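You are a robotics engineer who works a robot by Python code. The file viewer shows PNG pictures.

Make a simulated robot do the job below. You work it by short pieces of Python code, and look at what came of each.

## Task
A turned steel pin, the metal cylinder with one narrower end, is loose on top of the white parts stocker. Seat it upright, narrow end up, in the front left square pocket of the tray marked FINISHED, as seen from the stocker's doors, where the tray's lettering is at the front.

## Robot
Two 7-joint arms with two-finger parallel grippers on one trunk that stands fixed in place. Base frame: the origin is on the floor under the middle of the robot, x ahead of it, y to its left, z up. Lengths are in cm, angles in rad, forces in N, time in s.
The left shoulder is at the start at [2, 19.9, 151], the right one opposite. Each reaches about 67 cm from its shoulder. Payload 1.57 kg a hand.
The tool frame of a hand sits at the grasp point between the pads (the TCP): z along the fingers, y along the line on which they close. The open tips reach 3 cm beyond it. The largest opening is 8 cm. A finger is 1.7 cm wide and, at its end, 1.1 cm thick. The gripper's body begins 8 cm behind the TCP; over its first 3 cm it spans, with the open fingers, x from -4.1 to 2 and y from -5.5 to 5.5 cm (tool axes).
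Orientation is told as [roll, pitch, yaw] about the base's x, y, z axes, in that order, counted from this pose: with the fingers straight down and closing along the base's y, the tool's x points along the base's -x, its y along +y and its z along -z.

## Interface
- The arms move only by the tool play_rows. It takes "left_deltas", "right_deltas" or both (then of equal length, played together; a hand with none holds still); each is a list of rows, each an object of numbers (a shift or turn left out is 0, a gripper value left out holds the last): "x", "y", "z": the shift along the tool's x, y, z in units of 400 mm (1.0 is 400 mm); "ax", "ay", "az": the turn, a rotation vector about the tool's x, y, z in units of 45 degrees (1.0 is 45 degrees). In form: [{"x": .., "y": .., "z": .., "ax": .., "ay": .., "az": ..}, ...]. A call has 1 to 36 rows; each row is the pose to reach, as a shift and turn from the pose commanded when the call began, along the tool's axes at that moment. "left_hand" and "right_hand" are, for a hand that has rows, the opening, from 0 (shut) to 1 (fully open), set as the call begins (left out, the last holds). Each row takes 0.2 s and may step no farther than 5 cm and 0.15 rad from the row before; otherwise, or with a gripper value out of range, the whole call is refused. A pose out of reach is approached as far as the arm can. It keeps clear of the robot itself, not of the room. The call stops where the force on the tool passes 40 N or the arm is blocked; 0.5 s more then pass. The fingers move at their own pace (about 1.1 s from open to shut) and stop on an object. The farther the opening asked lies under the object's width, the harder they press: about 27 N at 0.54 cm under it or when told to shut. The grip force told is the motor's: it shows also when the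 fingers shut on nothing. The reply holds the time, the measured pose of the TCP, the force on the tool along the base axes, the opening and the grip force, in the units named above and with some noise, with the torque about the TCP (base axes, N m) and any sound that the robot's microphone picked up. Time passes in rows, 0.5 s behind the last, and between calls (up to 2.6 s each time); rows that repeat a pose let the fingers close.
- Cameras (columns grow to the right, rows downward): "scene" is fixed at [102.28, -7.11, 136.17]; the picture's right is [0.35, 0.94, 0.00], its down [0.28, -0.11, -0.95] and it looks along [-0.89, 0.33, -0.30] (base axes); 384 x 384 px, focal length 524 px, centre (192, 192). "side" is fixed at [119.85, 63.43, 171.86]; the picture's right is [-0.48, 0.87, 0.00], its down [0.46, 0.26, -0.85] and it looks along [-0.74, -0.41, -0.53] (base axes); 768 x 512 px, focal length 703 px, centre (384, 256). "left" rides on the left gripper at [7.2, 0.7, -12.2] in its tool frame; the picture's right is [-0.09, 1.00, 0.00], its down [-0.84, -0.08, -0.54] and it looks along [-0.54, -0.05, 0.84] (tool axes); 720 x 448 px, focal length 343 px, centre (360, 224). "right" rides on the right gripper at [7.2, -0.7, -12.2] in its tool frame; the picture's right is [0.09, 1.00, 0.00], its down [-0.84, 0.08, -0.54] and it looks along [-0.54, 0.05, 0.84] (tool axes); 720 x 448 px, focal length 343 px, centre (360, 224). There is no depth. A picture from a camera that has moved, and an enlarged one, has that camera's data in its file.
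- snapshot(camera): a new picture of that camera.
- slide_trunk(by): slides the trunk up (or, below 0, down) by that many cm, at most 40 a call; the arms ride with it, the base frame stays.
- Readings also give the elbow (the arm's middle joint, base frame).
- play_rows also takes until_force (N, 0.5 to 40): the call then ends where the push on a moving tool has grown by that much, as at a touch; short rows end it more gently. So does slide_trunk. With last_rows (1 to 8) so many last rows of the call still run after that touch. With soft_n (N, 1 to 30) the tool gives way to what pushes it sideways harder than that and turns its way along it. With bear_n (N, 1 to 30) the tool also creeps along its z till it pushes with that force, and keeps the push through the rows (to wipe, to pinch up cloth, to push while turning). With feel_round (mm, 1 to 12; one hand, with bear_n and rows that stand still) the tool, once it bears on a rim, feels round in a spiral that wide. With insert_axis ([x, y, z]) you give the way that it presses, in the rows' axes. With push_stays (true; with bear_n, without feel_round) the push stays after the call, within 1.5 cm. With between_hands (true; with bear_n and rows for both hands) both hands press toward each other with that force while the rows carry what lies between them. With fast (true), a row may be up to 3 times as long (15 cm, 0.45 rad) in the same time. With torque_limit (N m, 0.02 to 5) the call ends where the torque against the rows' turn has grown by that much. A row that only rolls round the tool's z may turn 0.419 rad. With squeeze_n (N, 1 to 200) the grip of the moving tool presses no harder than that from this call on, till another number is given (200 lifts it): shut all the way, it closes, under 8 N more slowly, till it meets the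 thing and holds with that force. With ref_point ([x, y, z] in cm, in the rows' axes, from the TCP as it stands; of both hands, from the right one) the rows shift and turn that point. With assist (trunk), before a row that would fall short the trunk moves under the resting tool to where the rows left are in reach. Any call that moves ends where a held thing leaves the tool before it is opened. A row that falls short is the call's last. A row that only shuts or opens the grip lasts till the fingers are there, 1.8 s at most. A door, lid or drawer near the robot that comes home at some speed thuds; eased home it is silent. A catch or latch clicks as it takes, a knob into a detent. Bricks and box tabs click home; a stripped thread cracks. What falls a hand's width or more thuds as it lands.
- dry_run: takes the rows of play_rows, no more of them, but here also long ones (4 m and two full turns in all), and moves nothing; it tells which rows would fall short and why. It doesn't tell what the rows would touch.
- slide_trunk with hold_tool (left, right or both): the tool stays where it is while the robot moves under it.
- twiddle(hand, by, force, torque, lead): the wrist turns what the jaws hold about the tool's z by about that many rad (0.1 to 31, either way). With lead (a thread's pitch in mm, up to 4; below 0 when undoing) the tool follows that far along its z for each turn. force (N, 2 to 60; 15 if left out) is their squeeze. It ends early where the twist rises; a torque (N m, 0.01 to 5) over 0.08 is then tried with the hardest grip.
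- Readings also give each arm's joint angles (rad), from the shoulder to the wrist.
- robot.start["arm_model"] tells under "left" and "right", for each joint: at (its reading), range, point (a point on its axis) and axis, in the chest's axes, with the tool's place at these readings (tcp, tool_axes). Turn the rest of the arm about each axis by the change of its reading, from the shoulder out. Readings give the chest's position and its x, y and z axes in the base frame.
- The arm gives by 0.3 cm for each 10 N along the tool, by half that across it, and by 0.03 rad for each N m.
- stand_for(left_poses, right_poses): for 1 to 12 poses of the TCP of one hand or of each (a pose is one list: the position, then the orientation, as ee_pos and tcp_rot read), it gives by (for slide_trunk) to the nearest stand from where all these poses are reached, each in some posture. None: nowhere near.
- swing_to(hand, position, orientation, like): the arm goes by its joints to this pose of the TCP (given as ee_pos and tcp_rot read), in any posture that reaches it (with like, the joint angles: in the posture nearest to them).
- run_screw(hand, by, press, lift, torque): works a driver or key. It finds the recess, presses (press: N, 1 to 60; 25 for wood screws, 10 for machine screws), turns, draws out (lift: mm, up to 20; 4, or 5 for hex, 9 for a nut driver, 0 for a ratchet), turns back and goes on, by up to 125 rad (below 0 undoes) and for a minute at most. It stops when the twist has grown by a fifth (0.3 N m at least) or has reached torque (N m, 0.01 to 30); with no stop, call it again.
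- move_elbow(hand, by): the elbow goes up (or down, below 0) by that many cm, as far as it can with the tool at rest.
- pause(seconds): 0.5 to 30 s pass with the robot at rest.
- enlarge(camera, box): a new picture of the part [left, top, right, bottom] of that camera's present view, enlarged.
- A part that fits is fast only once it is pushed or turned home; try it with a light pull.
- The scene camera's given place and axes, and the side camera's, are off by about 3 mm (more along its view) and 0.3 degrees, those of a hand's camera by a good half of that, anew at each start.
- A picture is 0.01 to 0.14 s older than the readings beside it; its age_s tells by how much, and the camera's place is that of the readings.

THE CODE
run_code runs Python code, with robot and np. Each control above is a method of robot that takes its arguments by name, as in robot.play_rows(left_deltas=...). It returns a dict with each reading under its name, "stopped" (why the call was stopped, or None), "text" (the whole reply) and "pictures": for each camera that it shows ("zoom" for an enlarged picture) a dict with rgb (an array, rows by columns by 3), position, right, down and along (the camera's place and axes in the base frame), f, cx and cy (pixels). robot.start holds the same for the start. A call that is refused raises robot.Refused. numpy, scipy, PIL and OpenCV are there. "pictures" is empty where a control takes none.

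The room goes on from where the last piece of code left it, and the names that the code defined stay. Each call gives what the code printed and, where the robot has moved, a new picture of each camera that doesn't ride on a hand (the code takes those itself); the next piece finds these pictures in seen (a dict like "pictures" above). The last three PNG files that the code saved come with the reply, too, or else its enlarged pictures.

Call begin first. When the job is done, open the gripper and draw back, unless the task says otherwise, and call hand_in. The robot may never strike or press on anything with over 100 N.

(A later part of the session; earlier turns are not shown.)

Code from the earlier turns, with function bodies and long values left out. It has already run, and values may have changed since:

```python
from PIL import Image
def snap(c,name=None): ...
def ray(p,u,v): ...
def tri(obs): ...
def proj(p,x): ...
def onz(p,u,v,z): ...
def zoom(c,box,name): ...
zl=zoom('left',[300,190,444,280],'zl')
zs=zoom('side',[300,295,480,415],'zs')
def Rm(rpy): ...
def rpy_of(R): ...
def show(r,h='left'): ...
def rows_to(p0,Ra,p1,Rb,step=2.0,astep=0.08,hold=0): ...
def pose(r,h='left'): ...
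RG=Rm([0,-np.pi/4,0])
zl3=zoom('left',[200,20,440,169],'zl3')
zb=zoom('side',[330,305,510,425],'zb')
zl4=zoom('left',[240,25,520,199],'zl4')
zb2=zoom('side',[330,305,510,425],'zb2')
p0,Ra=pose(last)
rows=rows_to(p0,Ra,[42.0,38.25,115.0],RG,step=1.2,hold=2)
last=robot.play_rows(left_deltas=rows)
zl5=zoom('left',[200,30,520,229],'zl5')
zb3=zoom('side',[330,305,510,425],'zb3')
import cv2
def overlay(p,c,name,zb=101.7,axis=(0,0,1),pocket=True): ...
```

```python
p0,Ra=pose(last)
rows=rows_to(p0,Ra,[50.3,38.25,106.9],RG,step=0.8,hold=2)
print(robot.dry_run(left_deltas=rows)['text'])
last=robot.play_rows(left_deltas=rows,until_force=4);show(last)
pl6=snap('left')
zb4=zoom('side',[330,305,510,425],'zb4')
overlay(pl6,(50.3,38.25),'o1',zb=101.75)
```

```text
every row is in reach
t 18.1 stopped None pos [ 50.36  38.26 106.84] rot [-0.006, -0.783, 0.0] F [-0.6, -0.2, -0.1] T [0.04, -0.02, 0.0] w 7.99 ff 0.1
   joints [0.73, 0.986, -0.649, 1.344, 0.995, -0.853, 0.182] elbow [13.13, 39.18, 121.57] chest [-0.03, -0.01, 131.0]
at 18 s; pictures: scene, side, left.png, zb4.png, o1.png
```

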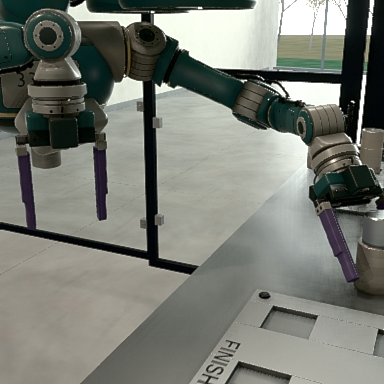

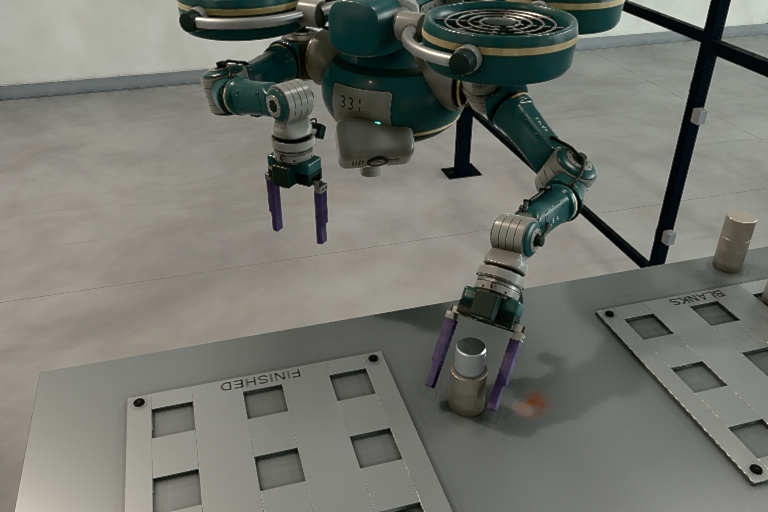

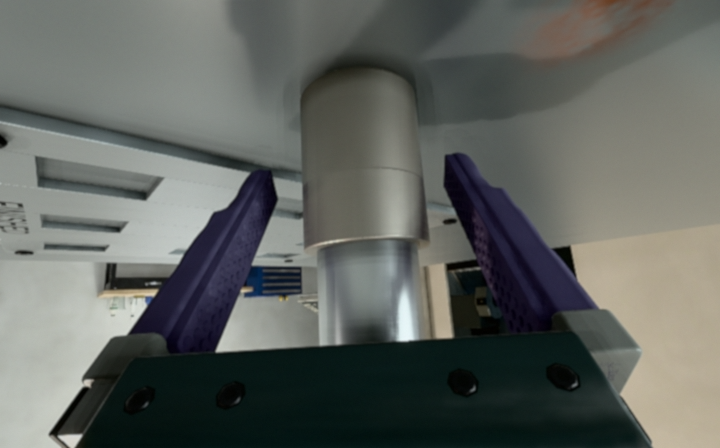

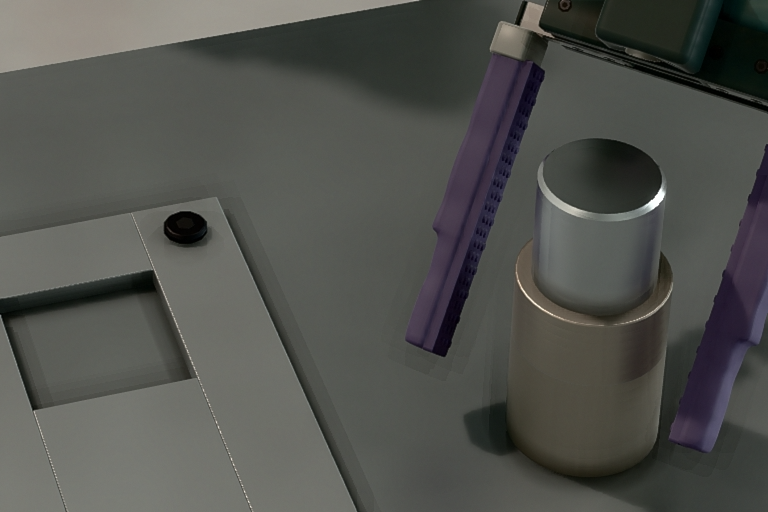

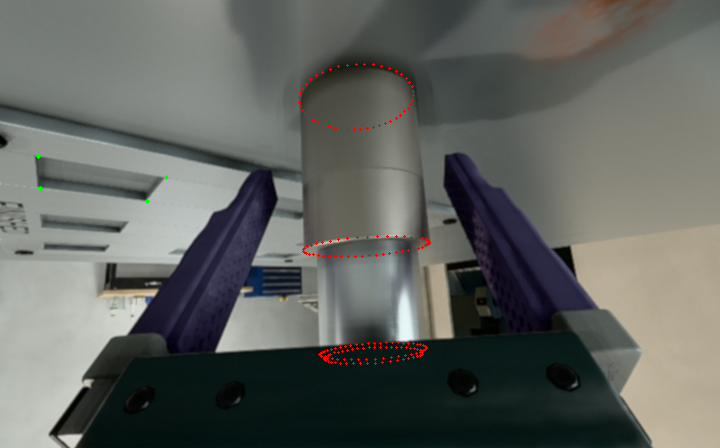

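```python
last=robot.play_rows(left_deltas=[{}]*4,left_hand=0.0);show(last)
pl7=snap('left','l7')
def shift(d,step=0.3,hold=2,R=None,**kw):
    global last
    Ra=Rm(last['left_tcp_rot'])
    rows=rows_to([0,0,0],Ra,d,Ra if R is None else R,step=step,astep=0.02,hold=hold)
    last=robot.play_rows(left_deltas=rows,**kw);show(last);print('   mean F',last.get('left_mean force'))
    return last
grasp=last
if 4.4<last['left_grip_width']<5.2:
    shift([0,0,1.2],step=0.2,hold=3)
    print(last['text'])
pl8=snap('left','l8')
zb5=zoom('side',[330,305,510,425],'zb5')
```

```text
t 19.7 stopped None pos [ 50.38  38.32 106.89] rot [-0.002, -0.783, 0.004] F [-1.5, 2.7, 1.0] T [-0.08, 0.02, -0.06] w 4.95 ff 26.9
   joints [0.73, 0.986, -0.649, 1.342, 0.99, -0.855, 0.185] elbow [13.13, 39.18, 121.57] chest [-0.04, 0.01, 131.0]
t 22.2 stopped None pos [ 50.17  38.02 108.08] rot [-0.002, -0.781, 0.002] F [0.8, -0.4, -13.9] T [0.02, 0.01, 0.0] w 4.95 ff 27.3
   joints [0.757, 0.997, -0.642, 1.365, 0.997, -0.899, 0.19] elbow [13.57, 38.99, 121.9] chest [-0.09, -0.1, 130.97]
   mean F [-0.25, 0.12, -13.9]
t: 22.2
left_ee_pos: [50.17, 38.02, 108.08]
left_tcp_rot: [-0.002, -0.781, 0.002]
left_contact_force: [0.8, -0.4, -13.9]
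left_mean force: [-0.25, 0.12, -13.9]
left_wrist_torque: [0.02, 0.01, 0.0]
left_grip_width: 4.95
left_finger_force: 27.3
left_joint angles: [0.757, 0.997, -0.642, 1.365, 0.997, -0.899, 0.19]
left_elbow: [13.57, 38.99, 121.9]
right_ee_pos: [34.82, -0.0, 113.73]
right_tcp_rot: [0.001, 0.001, -0.002]
right_contact_force: [0.2, -0.3, 0.1]
right_mean force: [-0.17, -0.08, 0.34]
right_wrist_torque: [0.0, -0.02, -0.03]
right_grip_width: 7.99
right_finger_force: 0.1
right_joint angles: [1.534, 0.106, -1.363, 1.391, -1.644, 1.765, -1.868]
right_elbow: [25.94, -19.99, 130.62]
left joints allow a turn about the tool's z of: [3.316, -4.538]
trunk travel left (down, up): [-68.5, 55.5]
chest position: [-0.09, -0.1, 130.97]
chest axes: [[1.0, 0.0, -0.0013], [0.0, 1.0, -0.001], [0.0013, 0.001, 1.0]]
at 22 s; pictures: scene, side, l7.png, l8.png, zb5.png
```

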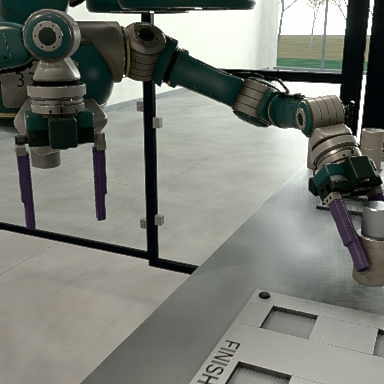

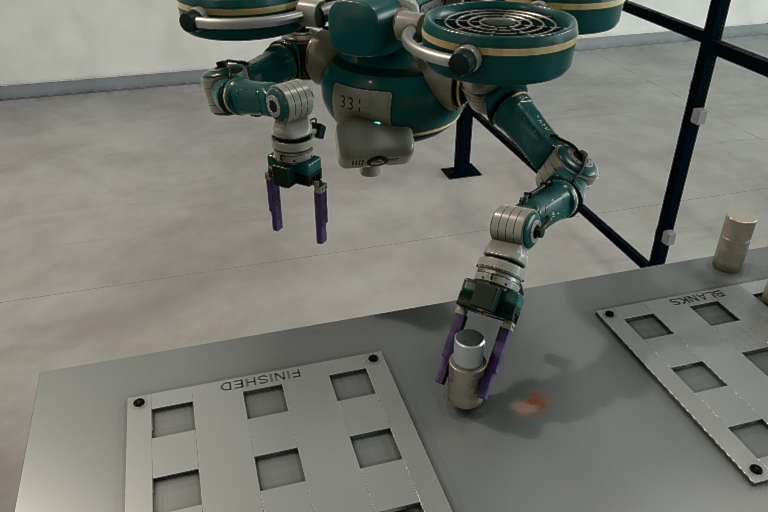

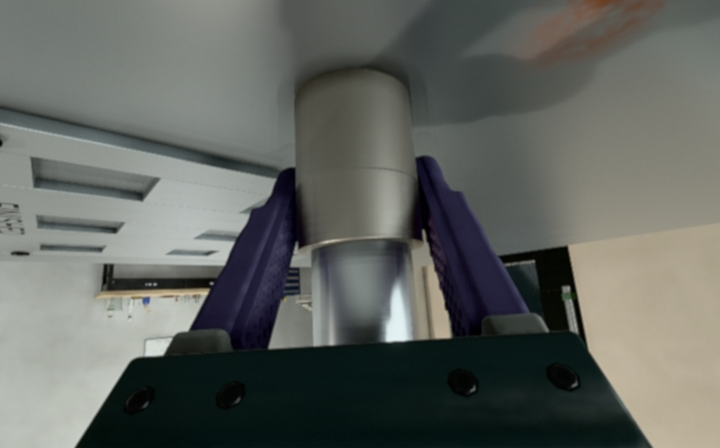

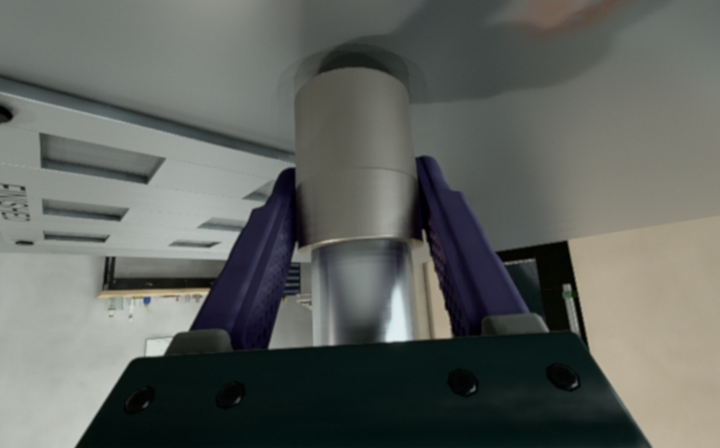

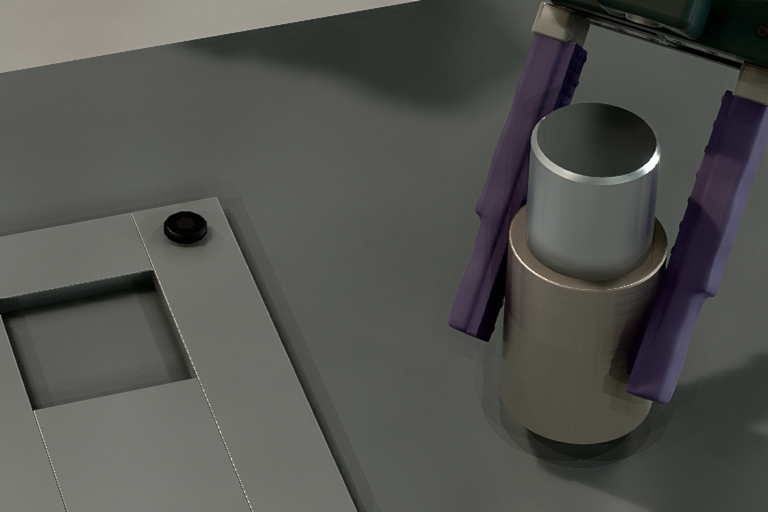

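```python
shift([0,0,1.8],step=0.4,hold=0)
d=np.array([55.2,22.55,109.8])-np.array(last['left_ee_pos'])
print(robot.dry_run(left_deltas=rows_to([0,0,0],RG,d,RG,step=0.6))['text'])
shift(d,step=0.6,hold=4)
pl9=snap('left','l9')
zs9=zoom('side',[290,280,470,400+0],'zs9')
zc9=zoom('scene',[230,210,360,340],'zc9')
```

```text
t 23.5 stopped None pos [ 50.33  38.16 109.92] rot [-0.002, -0.781, 0.004] F [0.2, -0.2, -13.6] T [0.0, 0.01, 0.02] w 4.95 ff 26.8
   joints [0.792, 1.009, -0.634, 1.384, 1.009, -0.949, 0.192] elbow [13.62, 39.21, 122.91] chest [-0.09, -0.1, 130.97]
   mean F None
every row is in reach
t 30.0 stopped None pos [ 55.08  22.66 109.63] rot [-0.002, -0.781, 0.002] F [0.0, -0.5, -13.8] T [0.06, -0.03, -0.03] w 4.95 ff 26.5
   joints [0.96, 0.571, -0.78, 1.363, 0.585, -1.147, 0.541] elbow [20.33, 31.52, 120.68] chest [-0.1, -0.08, 130.97]
   mean F [0.06, -0.23, -13.56]
at 30 s; pictures: scene, side, l9.png, zs9.png, zc9.png
```

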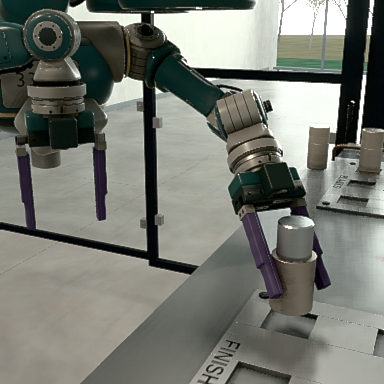

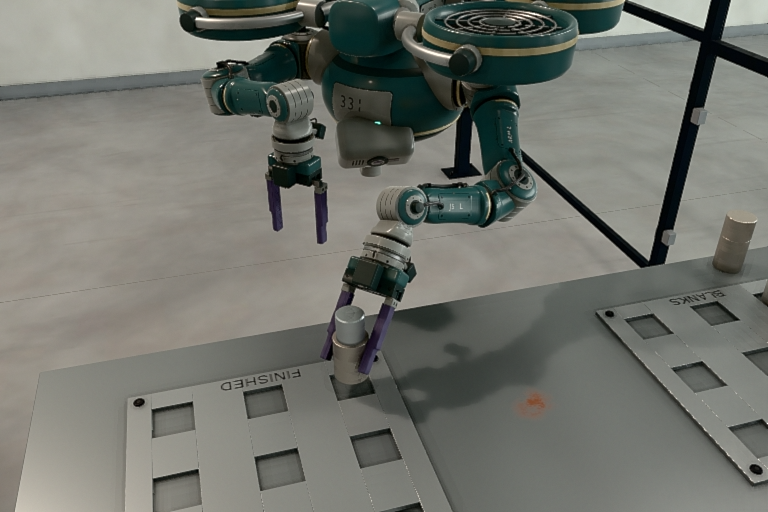

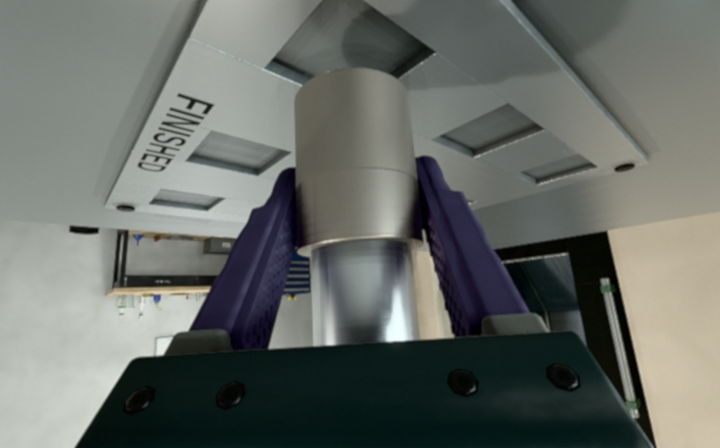

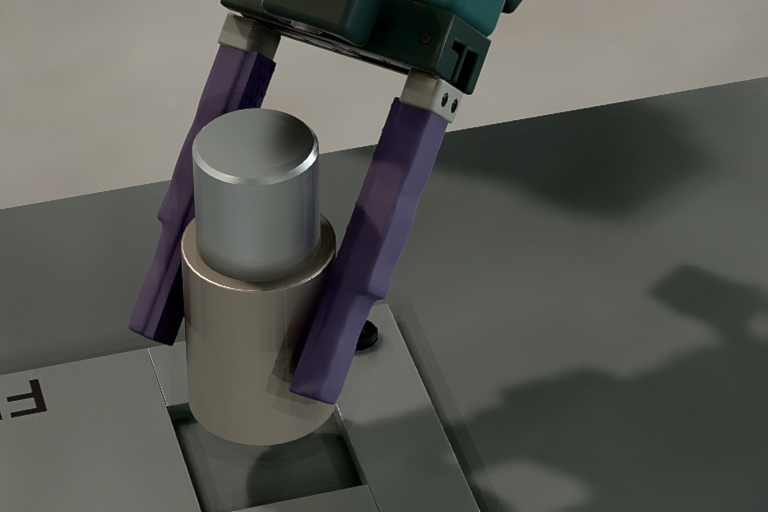

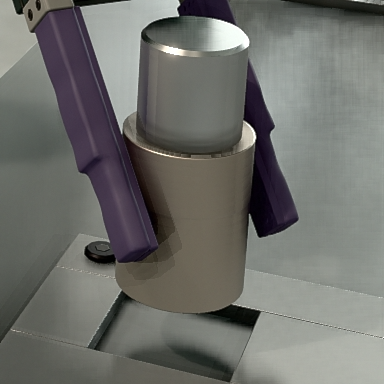

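```python
d=np.array([55.2,22.58,108.15])-np.array(last['left_ee_pos'])
shift(d,step=0.3,hold=3)
pl10=zoom('left',[230,0,470,149],'l10')
zs10=zoom('side',[280,300,430,400+0],'zs10')
zc10=zoom('scene',[240,235,350,345],'zc10')
P=np.array(last['left_ee_pos'])+np.array([-0.08,-0.05,101.78-106.89])
print(P)
overlay(pl10,P,'o1',zb=P[2]);overlay(zs10,P,'o2',zb=P[2]);overlay(zc10,P,'o3',zb=P[2])
```

```text
t 31.7 stopped None pos [ 55.31  22.46 108.29] rot [-0.002, -0.781, 0.002] F [-1.0, 0.6, -13.1] T [0.01, -0.01, 0.0] w 4.95 ff 27.2
   joints [0.937, 0.557, -0.787, 1.335, 0.565, -1.107, 0.543] elbow [20.55, 31.02, 120.22] chest [-0.1, -0.08, 130.97]
   mean F [0.07, -0.16, -13.93]
[ 55.23  22.41 103.18]
at 32 s; pictures: scene, side, o1.png, o2.png, o3.png
```

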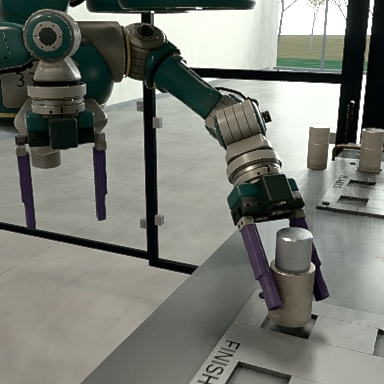

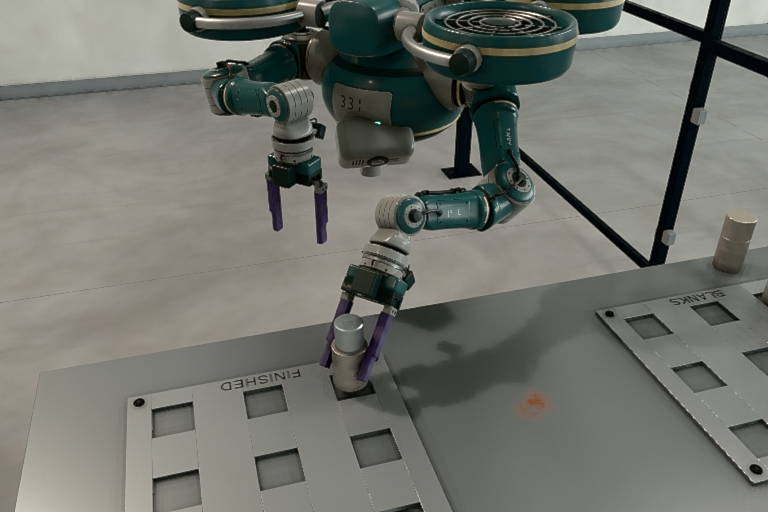

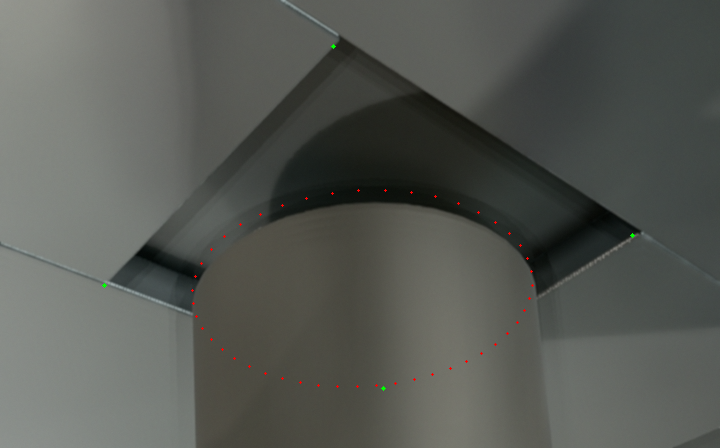

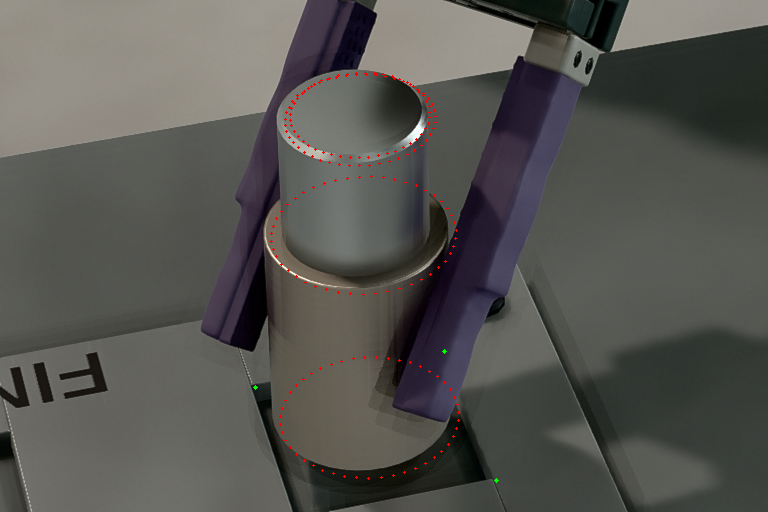

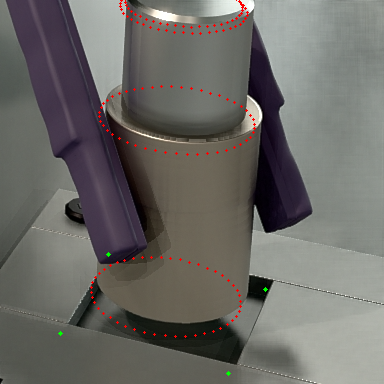

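```python
shift([-0.17,0.12,-0.3],step=0.15,hold=2)
zs11=zoom('side',[280,300,430,400+0],'zs11')
shift([0,0,-1.5],step=0.1,hold=2,until_force=7)
print(last['text'])
pl12=zoom('left',[230,0,470,149],'l12')
zs12=zoom('side',[280,310,430,410+0],'zs12')
zc12=zoom('scene',[240,245,350,355],'zc12')
```

```text
t 32.8 stopped None pos [ 55.02  22.58 108.08] rot [-0.002, -0.781, 0.002] F [0.0, 0.0, -13.5] T [0.02, 0.03, 0.0] w 4.95 ff 26.5
   joints [0.942, 0.574, -0.813, 1.344, 0.576, -1.094, 0.562] elbow [20.27, 31.35, 119.79] chest [-0.09, 0.0, 130.98]
   mean F [-0.07, -0.1, -13.78]
t 36.5 stopped stopped in row 16 (left hand): the force on the tool changed by as much as was asked; the commanded pose now lies on the row's line, as far along as the tool got pos [ 55.    22.45 106.84] rot [-0.002, -0.781, 0.004] F [-0.2, 0.4, -10.8] T [-0.04, 0.0, 0.01] w 4.95 ff 27.1
   joints [0.916, 0.569, -0.815, 1.332, 0.56, -1.065, 0.567] elbow [19.91, 31.29, 119.75] chest [-0.07, 0.01, 130.97]
   mean F None
t: 36.5
left_ee_pos: [55.0, 22.45, 106.84]
left_tcp_rot: [-0.002, -0.781, 0.004]
left_contact_force: [-0.2, 0.4, -10.8]
left_wrist_torque: [-0.04, 0.0, 0.01]
left_grip_width: 4.95
left_finger_force: 27.1
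left_joint angles: [0.916, 0.569, -0.815, 1.332, 0.56, -1.065, 0.567]
left_elbow: [19.91, 31.29, 119.75]
right_ee_pos: [34.83, 0.03, 113.71]
right_tcp_rot: [0.001, 0.001, -0.002]
right_contact_force: [0.7, -0.4, 0.0]
right_wrist_torque: [-0.03, 0.02, 0.0]
right_grip_width: 7.99
right_finger_force: 0.1
right_joint angles: [1.536, 0.105, -1.361, 1.389, -1.642, 1.766, -1.868]
right_elbow: [26.25, -19.89, 130.96]
left joints allow a turn about the tool's z of: [4.189, -3.491]
trunk travel left (down, up): [-68.4, 55.6]
chest position: [-0.07, 0.01, 130.97]
chest axes: [[1.0, 0.0, -0.0012], [0.0, 1.0, -0.0005], [0.0012, 0.0005, 1.0]]
stopped in row 16 (left hand): the force on the tool changed by as much as was asked; the commanded pose now lies on the row's line, as far along as the tool got
at 37 s; pictures: scene, side, l12.png, zs12.png, zc12.png
```

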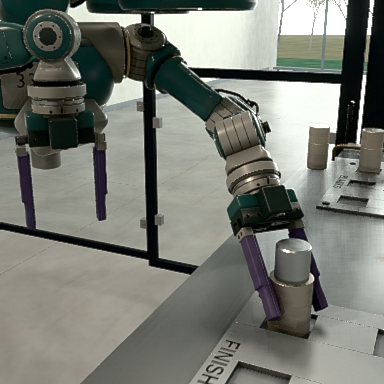

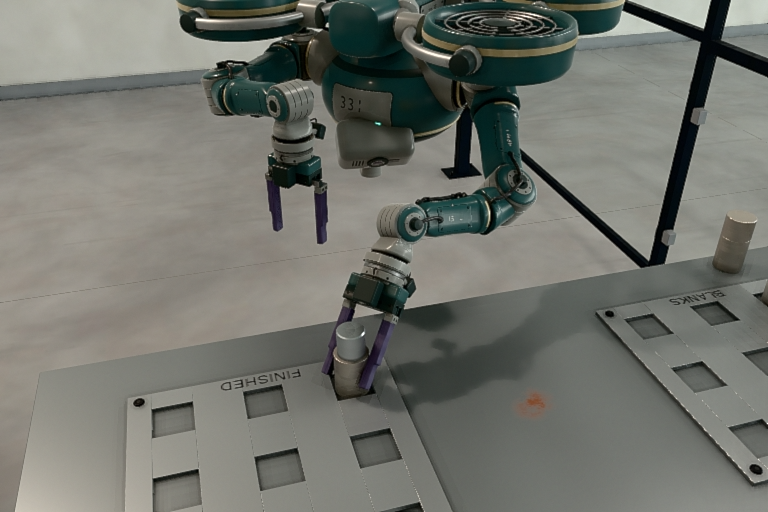

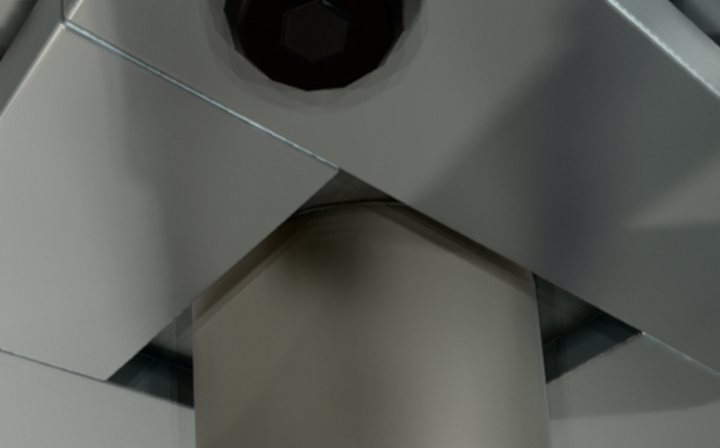

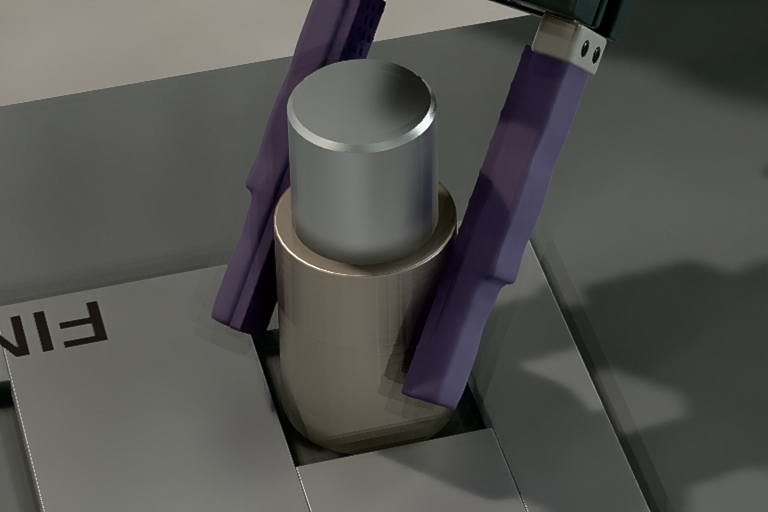

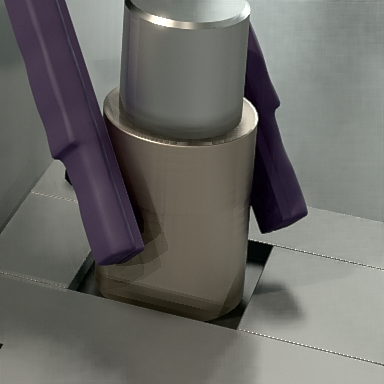

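```python
shift([0,0,-0.15],step=0.05,hold=3)
last=robot.play_rows(left_deltas=[{}]*5,left_hand=1.0);show(last);print(last['text'])
pl13=snap('left','l13')
zs13=zoom('side',[280,310,430,410+0],'zs13')
```

```text
t 38.0 stopped None pos [ 55.    22.45 106.84] rot [-0.002, -0.781, 0.002] F [0.1, -2.6, -5.6] T [-0.02, 0.05, 0.0] w 4.95 ff 27.3
   joints [0.916, 0.571, -0.815, 1.333, 0.56, -1.065, 0.565] elbow [19.98, 31.23, 119.47] chest [-0.05, 0.01, 130.99]
   mean F [0.0, -1.28, -7.52]
t 41.4 stopped None pos [ 54.72  22.52 106.92] rot [-0.001, -0.777, 0.003] F [-0.7, -0.4, 0.2] T [0.01, 0.0, 0.02] w 8.01 ff 0.1
   joints [0.908, 0.574, -0.813, 1.349, 0.557, -1.07, 0.574] elbow [19.62, 31.48, 119.19] chest [0.05, -0.0, 130.9]
t: 41.4
left_ee_pos: [54.72, 22.52, 106.92]
left_tcp_rot: [-0.001, -0.777, 0.003]
left_contact_force: [-0.7, -0.4, 0.2]
left_mean force: [-0.26, -0.12, -1.66]
left_wrist_torque: [0.01, 0.0, 0.02]
left_grip_width: 8.01
left_finger_force: 0.1
left_joint angles: [0.908, 0.574, -0.813, 1.349, 0.557, -1.07, 0.574]
left_elbow: [19.62, 31.48, 119.19]
right_ee_pos: [34.83, 0.08, 113.61]
right_tcp_rot: [0.001, -0.001, -0.002]
right_contact_force: [0.1, 0.2, 1.4]
right_mean force: [-0.04, 0.01, 0.05]
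right_wrist_torque: [-0.02, 0.0, 0.01]
right_grip_width: 7.99
right_finger_force: 0.1
right_joint angles: [1.536, 0.105, -1.361, 1.389, -1.642, 1.766, -1.868]
right_elbow: [26.25, -19.89, 130.96]
left joints allow a turn about the tool's z of: [4.189, -3.491]
trunk travel left (down, up): [-68.4, 55.6]
chest position: [0.05, -0.0, 130.9]
chest axes: [[1.0, 0.0, -0.0001], [0.0, 1.0, 0.0], [0.0001, 0.0, 1.0]]
at 41 s; pictures: scene, side, l13.png, zs13.png
```

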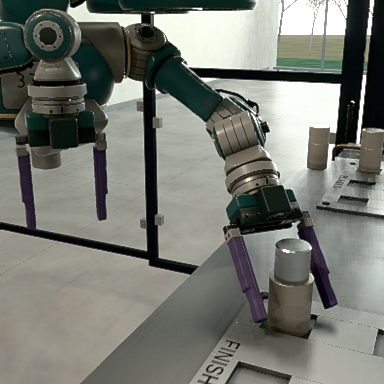

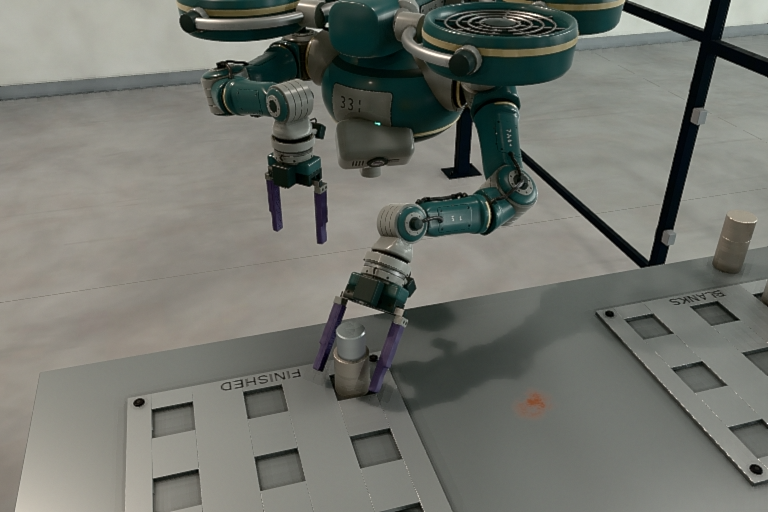

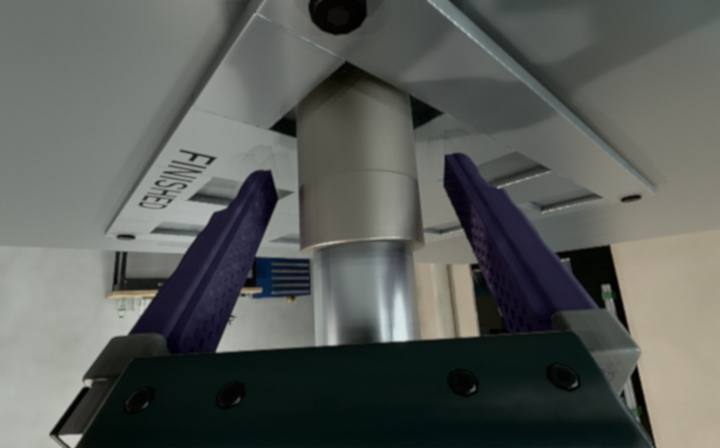

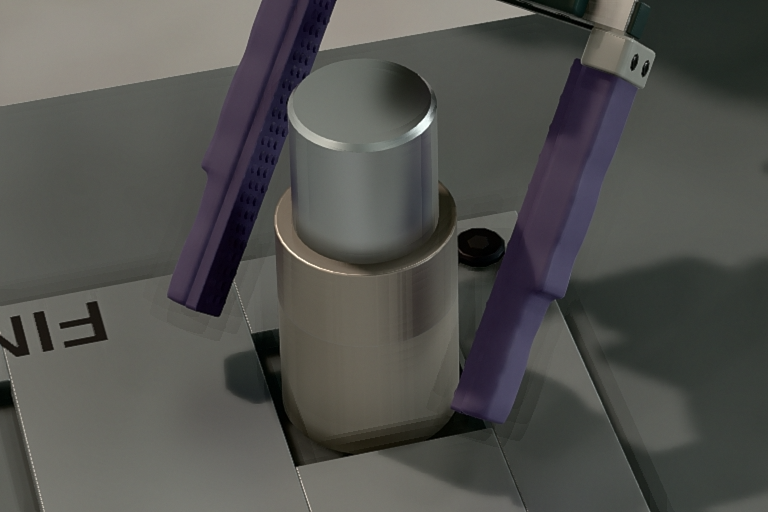

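```python
shift([-6,0,6],step=0.8,hold=0,until_force=5)
if last['stopped'] is None:
    shift([-7,2,7],step=1.2,hold=1)
za=zoom('side',[280,310,430,410],'za')
last=robot.pause(seconds=5);show(last)
zs14=zoom('side',[280,310,430,410],'zs14')
print('diff',(np.abs(za['rgb'].astype(int)-zs14['rgb']).max(2)>40).sum())
zc14=zoom('scene',[230,225,355,350],'zc14')
zl14=zoom('left',[180,10,500,209],'zl14')
```

```text
t 45.2 stopped None pos [ 48.96  22.51 112.71] rot [-0.003, -0.781, 0.004] F [0.1, 0.2, 0.5] T [0.02, -0.02, 0.01] w 8.01 ff 0.0
   joints [0.866, 0.763, -0.733, 1.813, 0.621, -1.358, 0.709] elbow [18.03, 35.24, 120.32] chest [0.05, -0.0, 130.9]
   mean F None
t 47.5 stopped None pos [ 41.87  24.59 119.56] rot [-0.003, -0.781, 0.004] F [0.8, -0.8, -0.2] T [0.02, -0.03, -0.01] w 8.01 ff 0.0
   joints [0.881, 0.988, -0.557, 2.187, 0.862, -1.599, 0.806] elbow [14.27, 38.95, 123.53] chest [0.05, -0.0, 130.9]
   mean F None
t 52.5 stopped None pos [ 41.88  24.61 119.52] rot [-0.002, -0.779, 0.003] F [0.7, -0.6, -0.6] T [0.01, -0.02, -0.01] w 8.01 ff 0.0
   joints [0.88, 0.988, -0.557, 2.185, 0.86, -1.597, 0.805] elbow [14.52, 39.29, 123.57] chest [0.05, -0.0, 130.9]
diff 0
at 53 s; pictures: scene, side, zs14.png, zc14.png, zl14.png
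```

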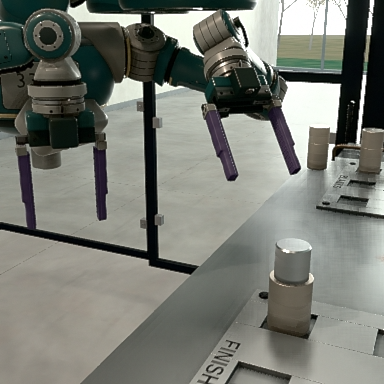

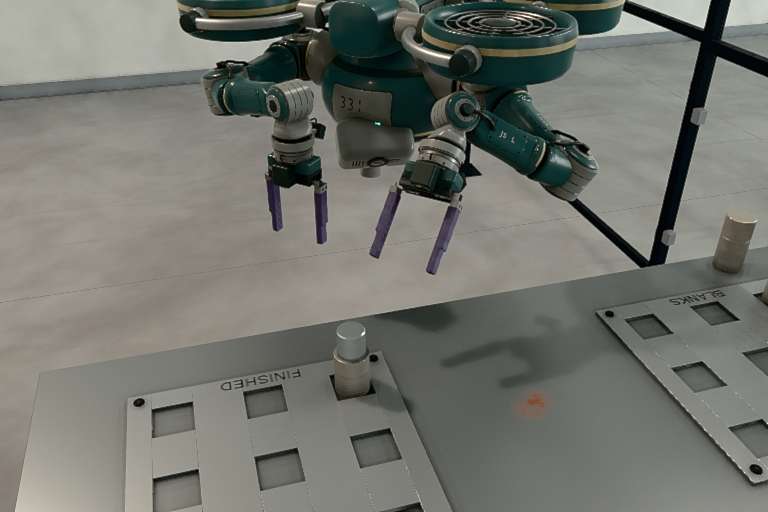

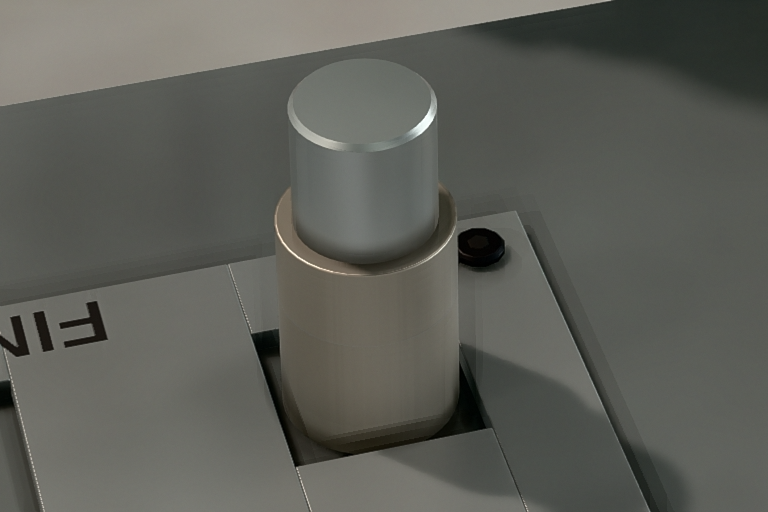

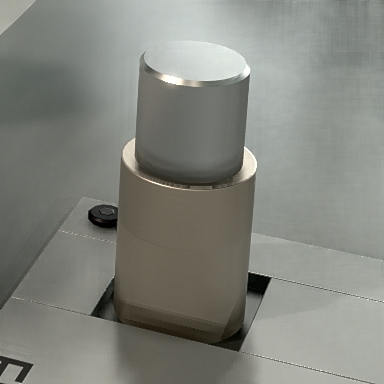

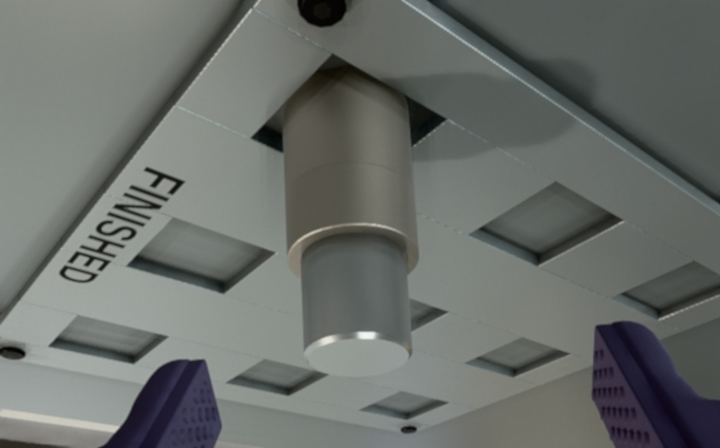

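```python
print('top',tri([(zs14,362,101),(zl14,357,357)]))
print('shoulder',tri([(zs14,366,217),(zl14,353,256)]))
```

```text
top (array([ 55.01,  22.4 , 112.27]), [array([3.1, 2.6]), array([-2.5,  1.6])])
shoulder (array([ 54.96,  22.42, 108.22]), [array([4.5, 3.1]), array([-3.4,  2.1])])
at 53 s; pictures: none, as the robot has not moved
```

Request:
hand_in()

```text
Handed in.
```

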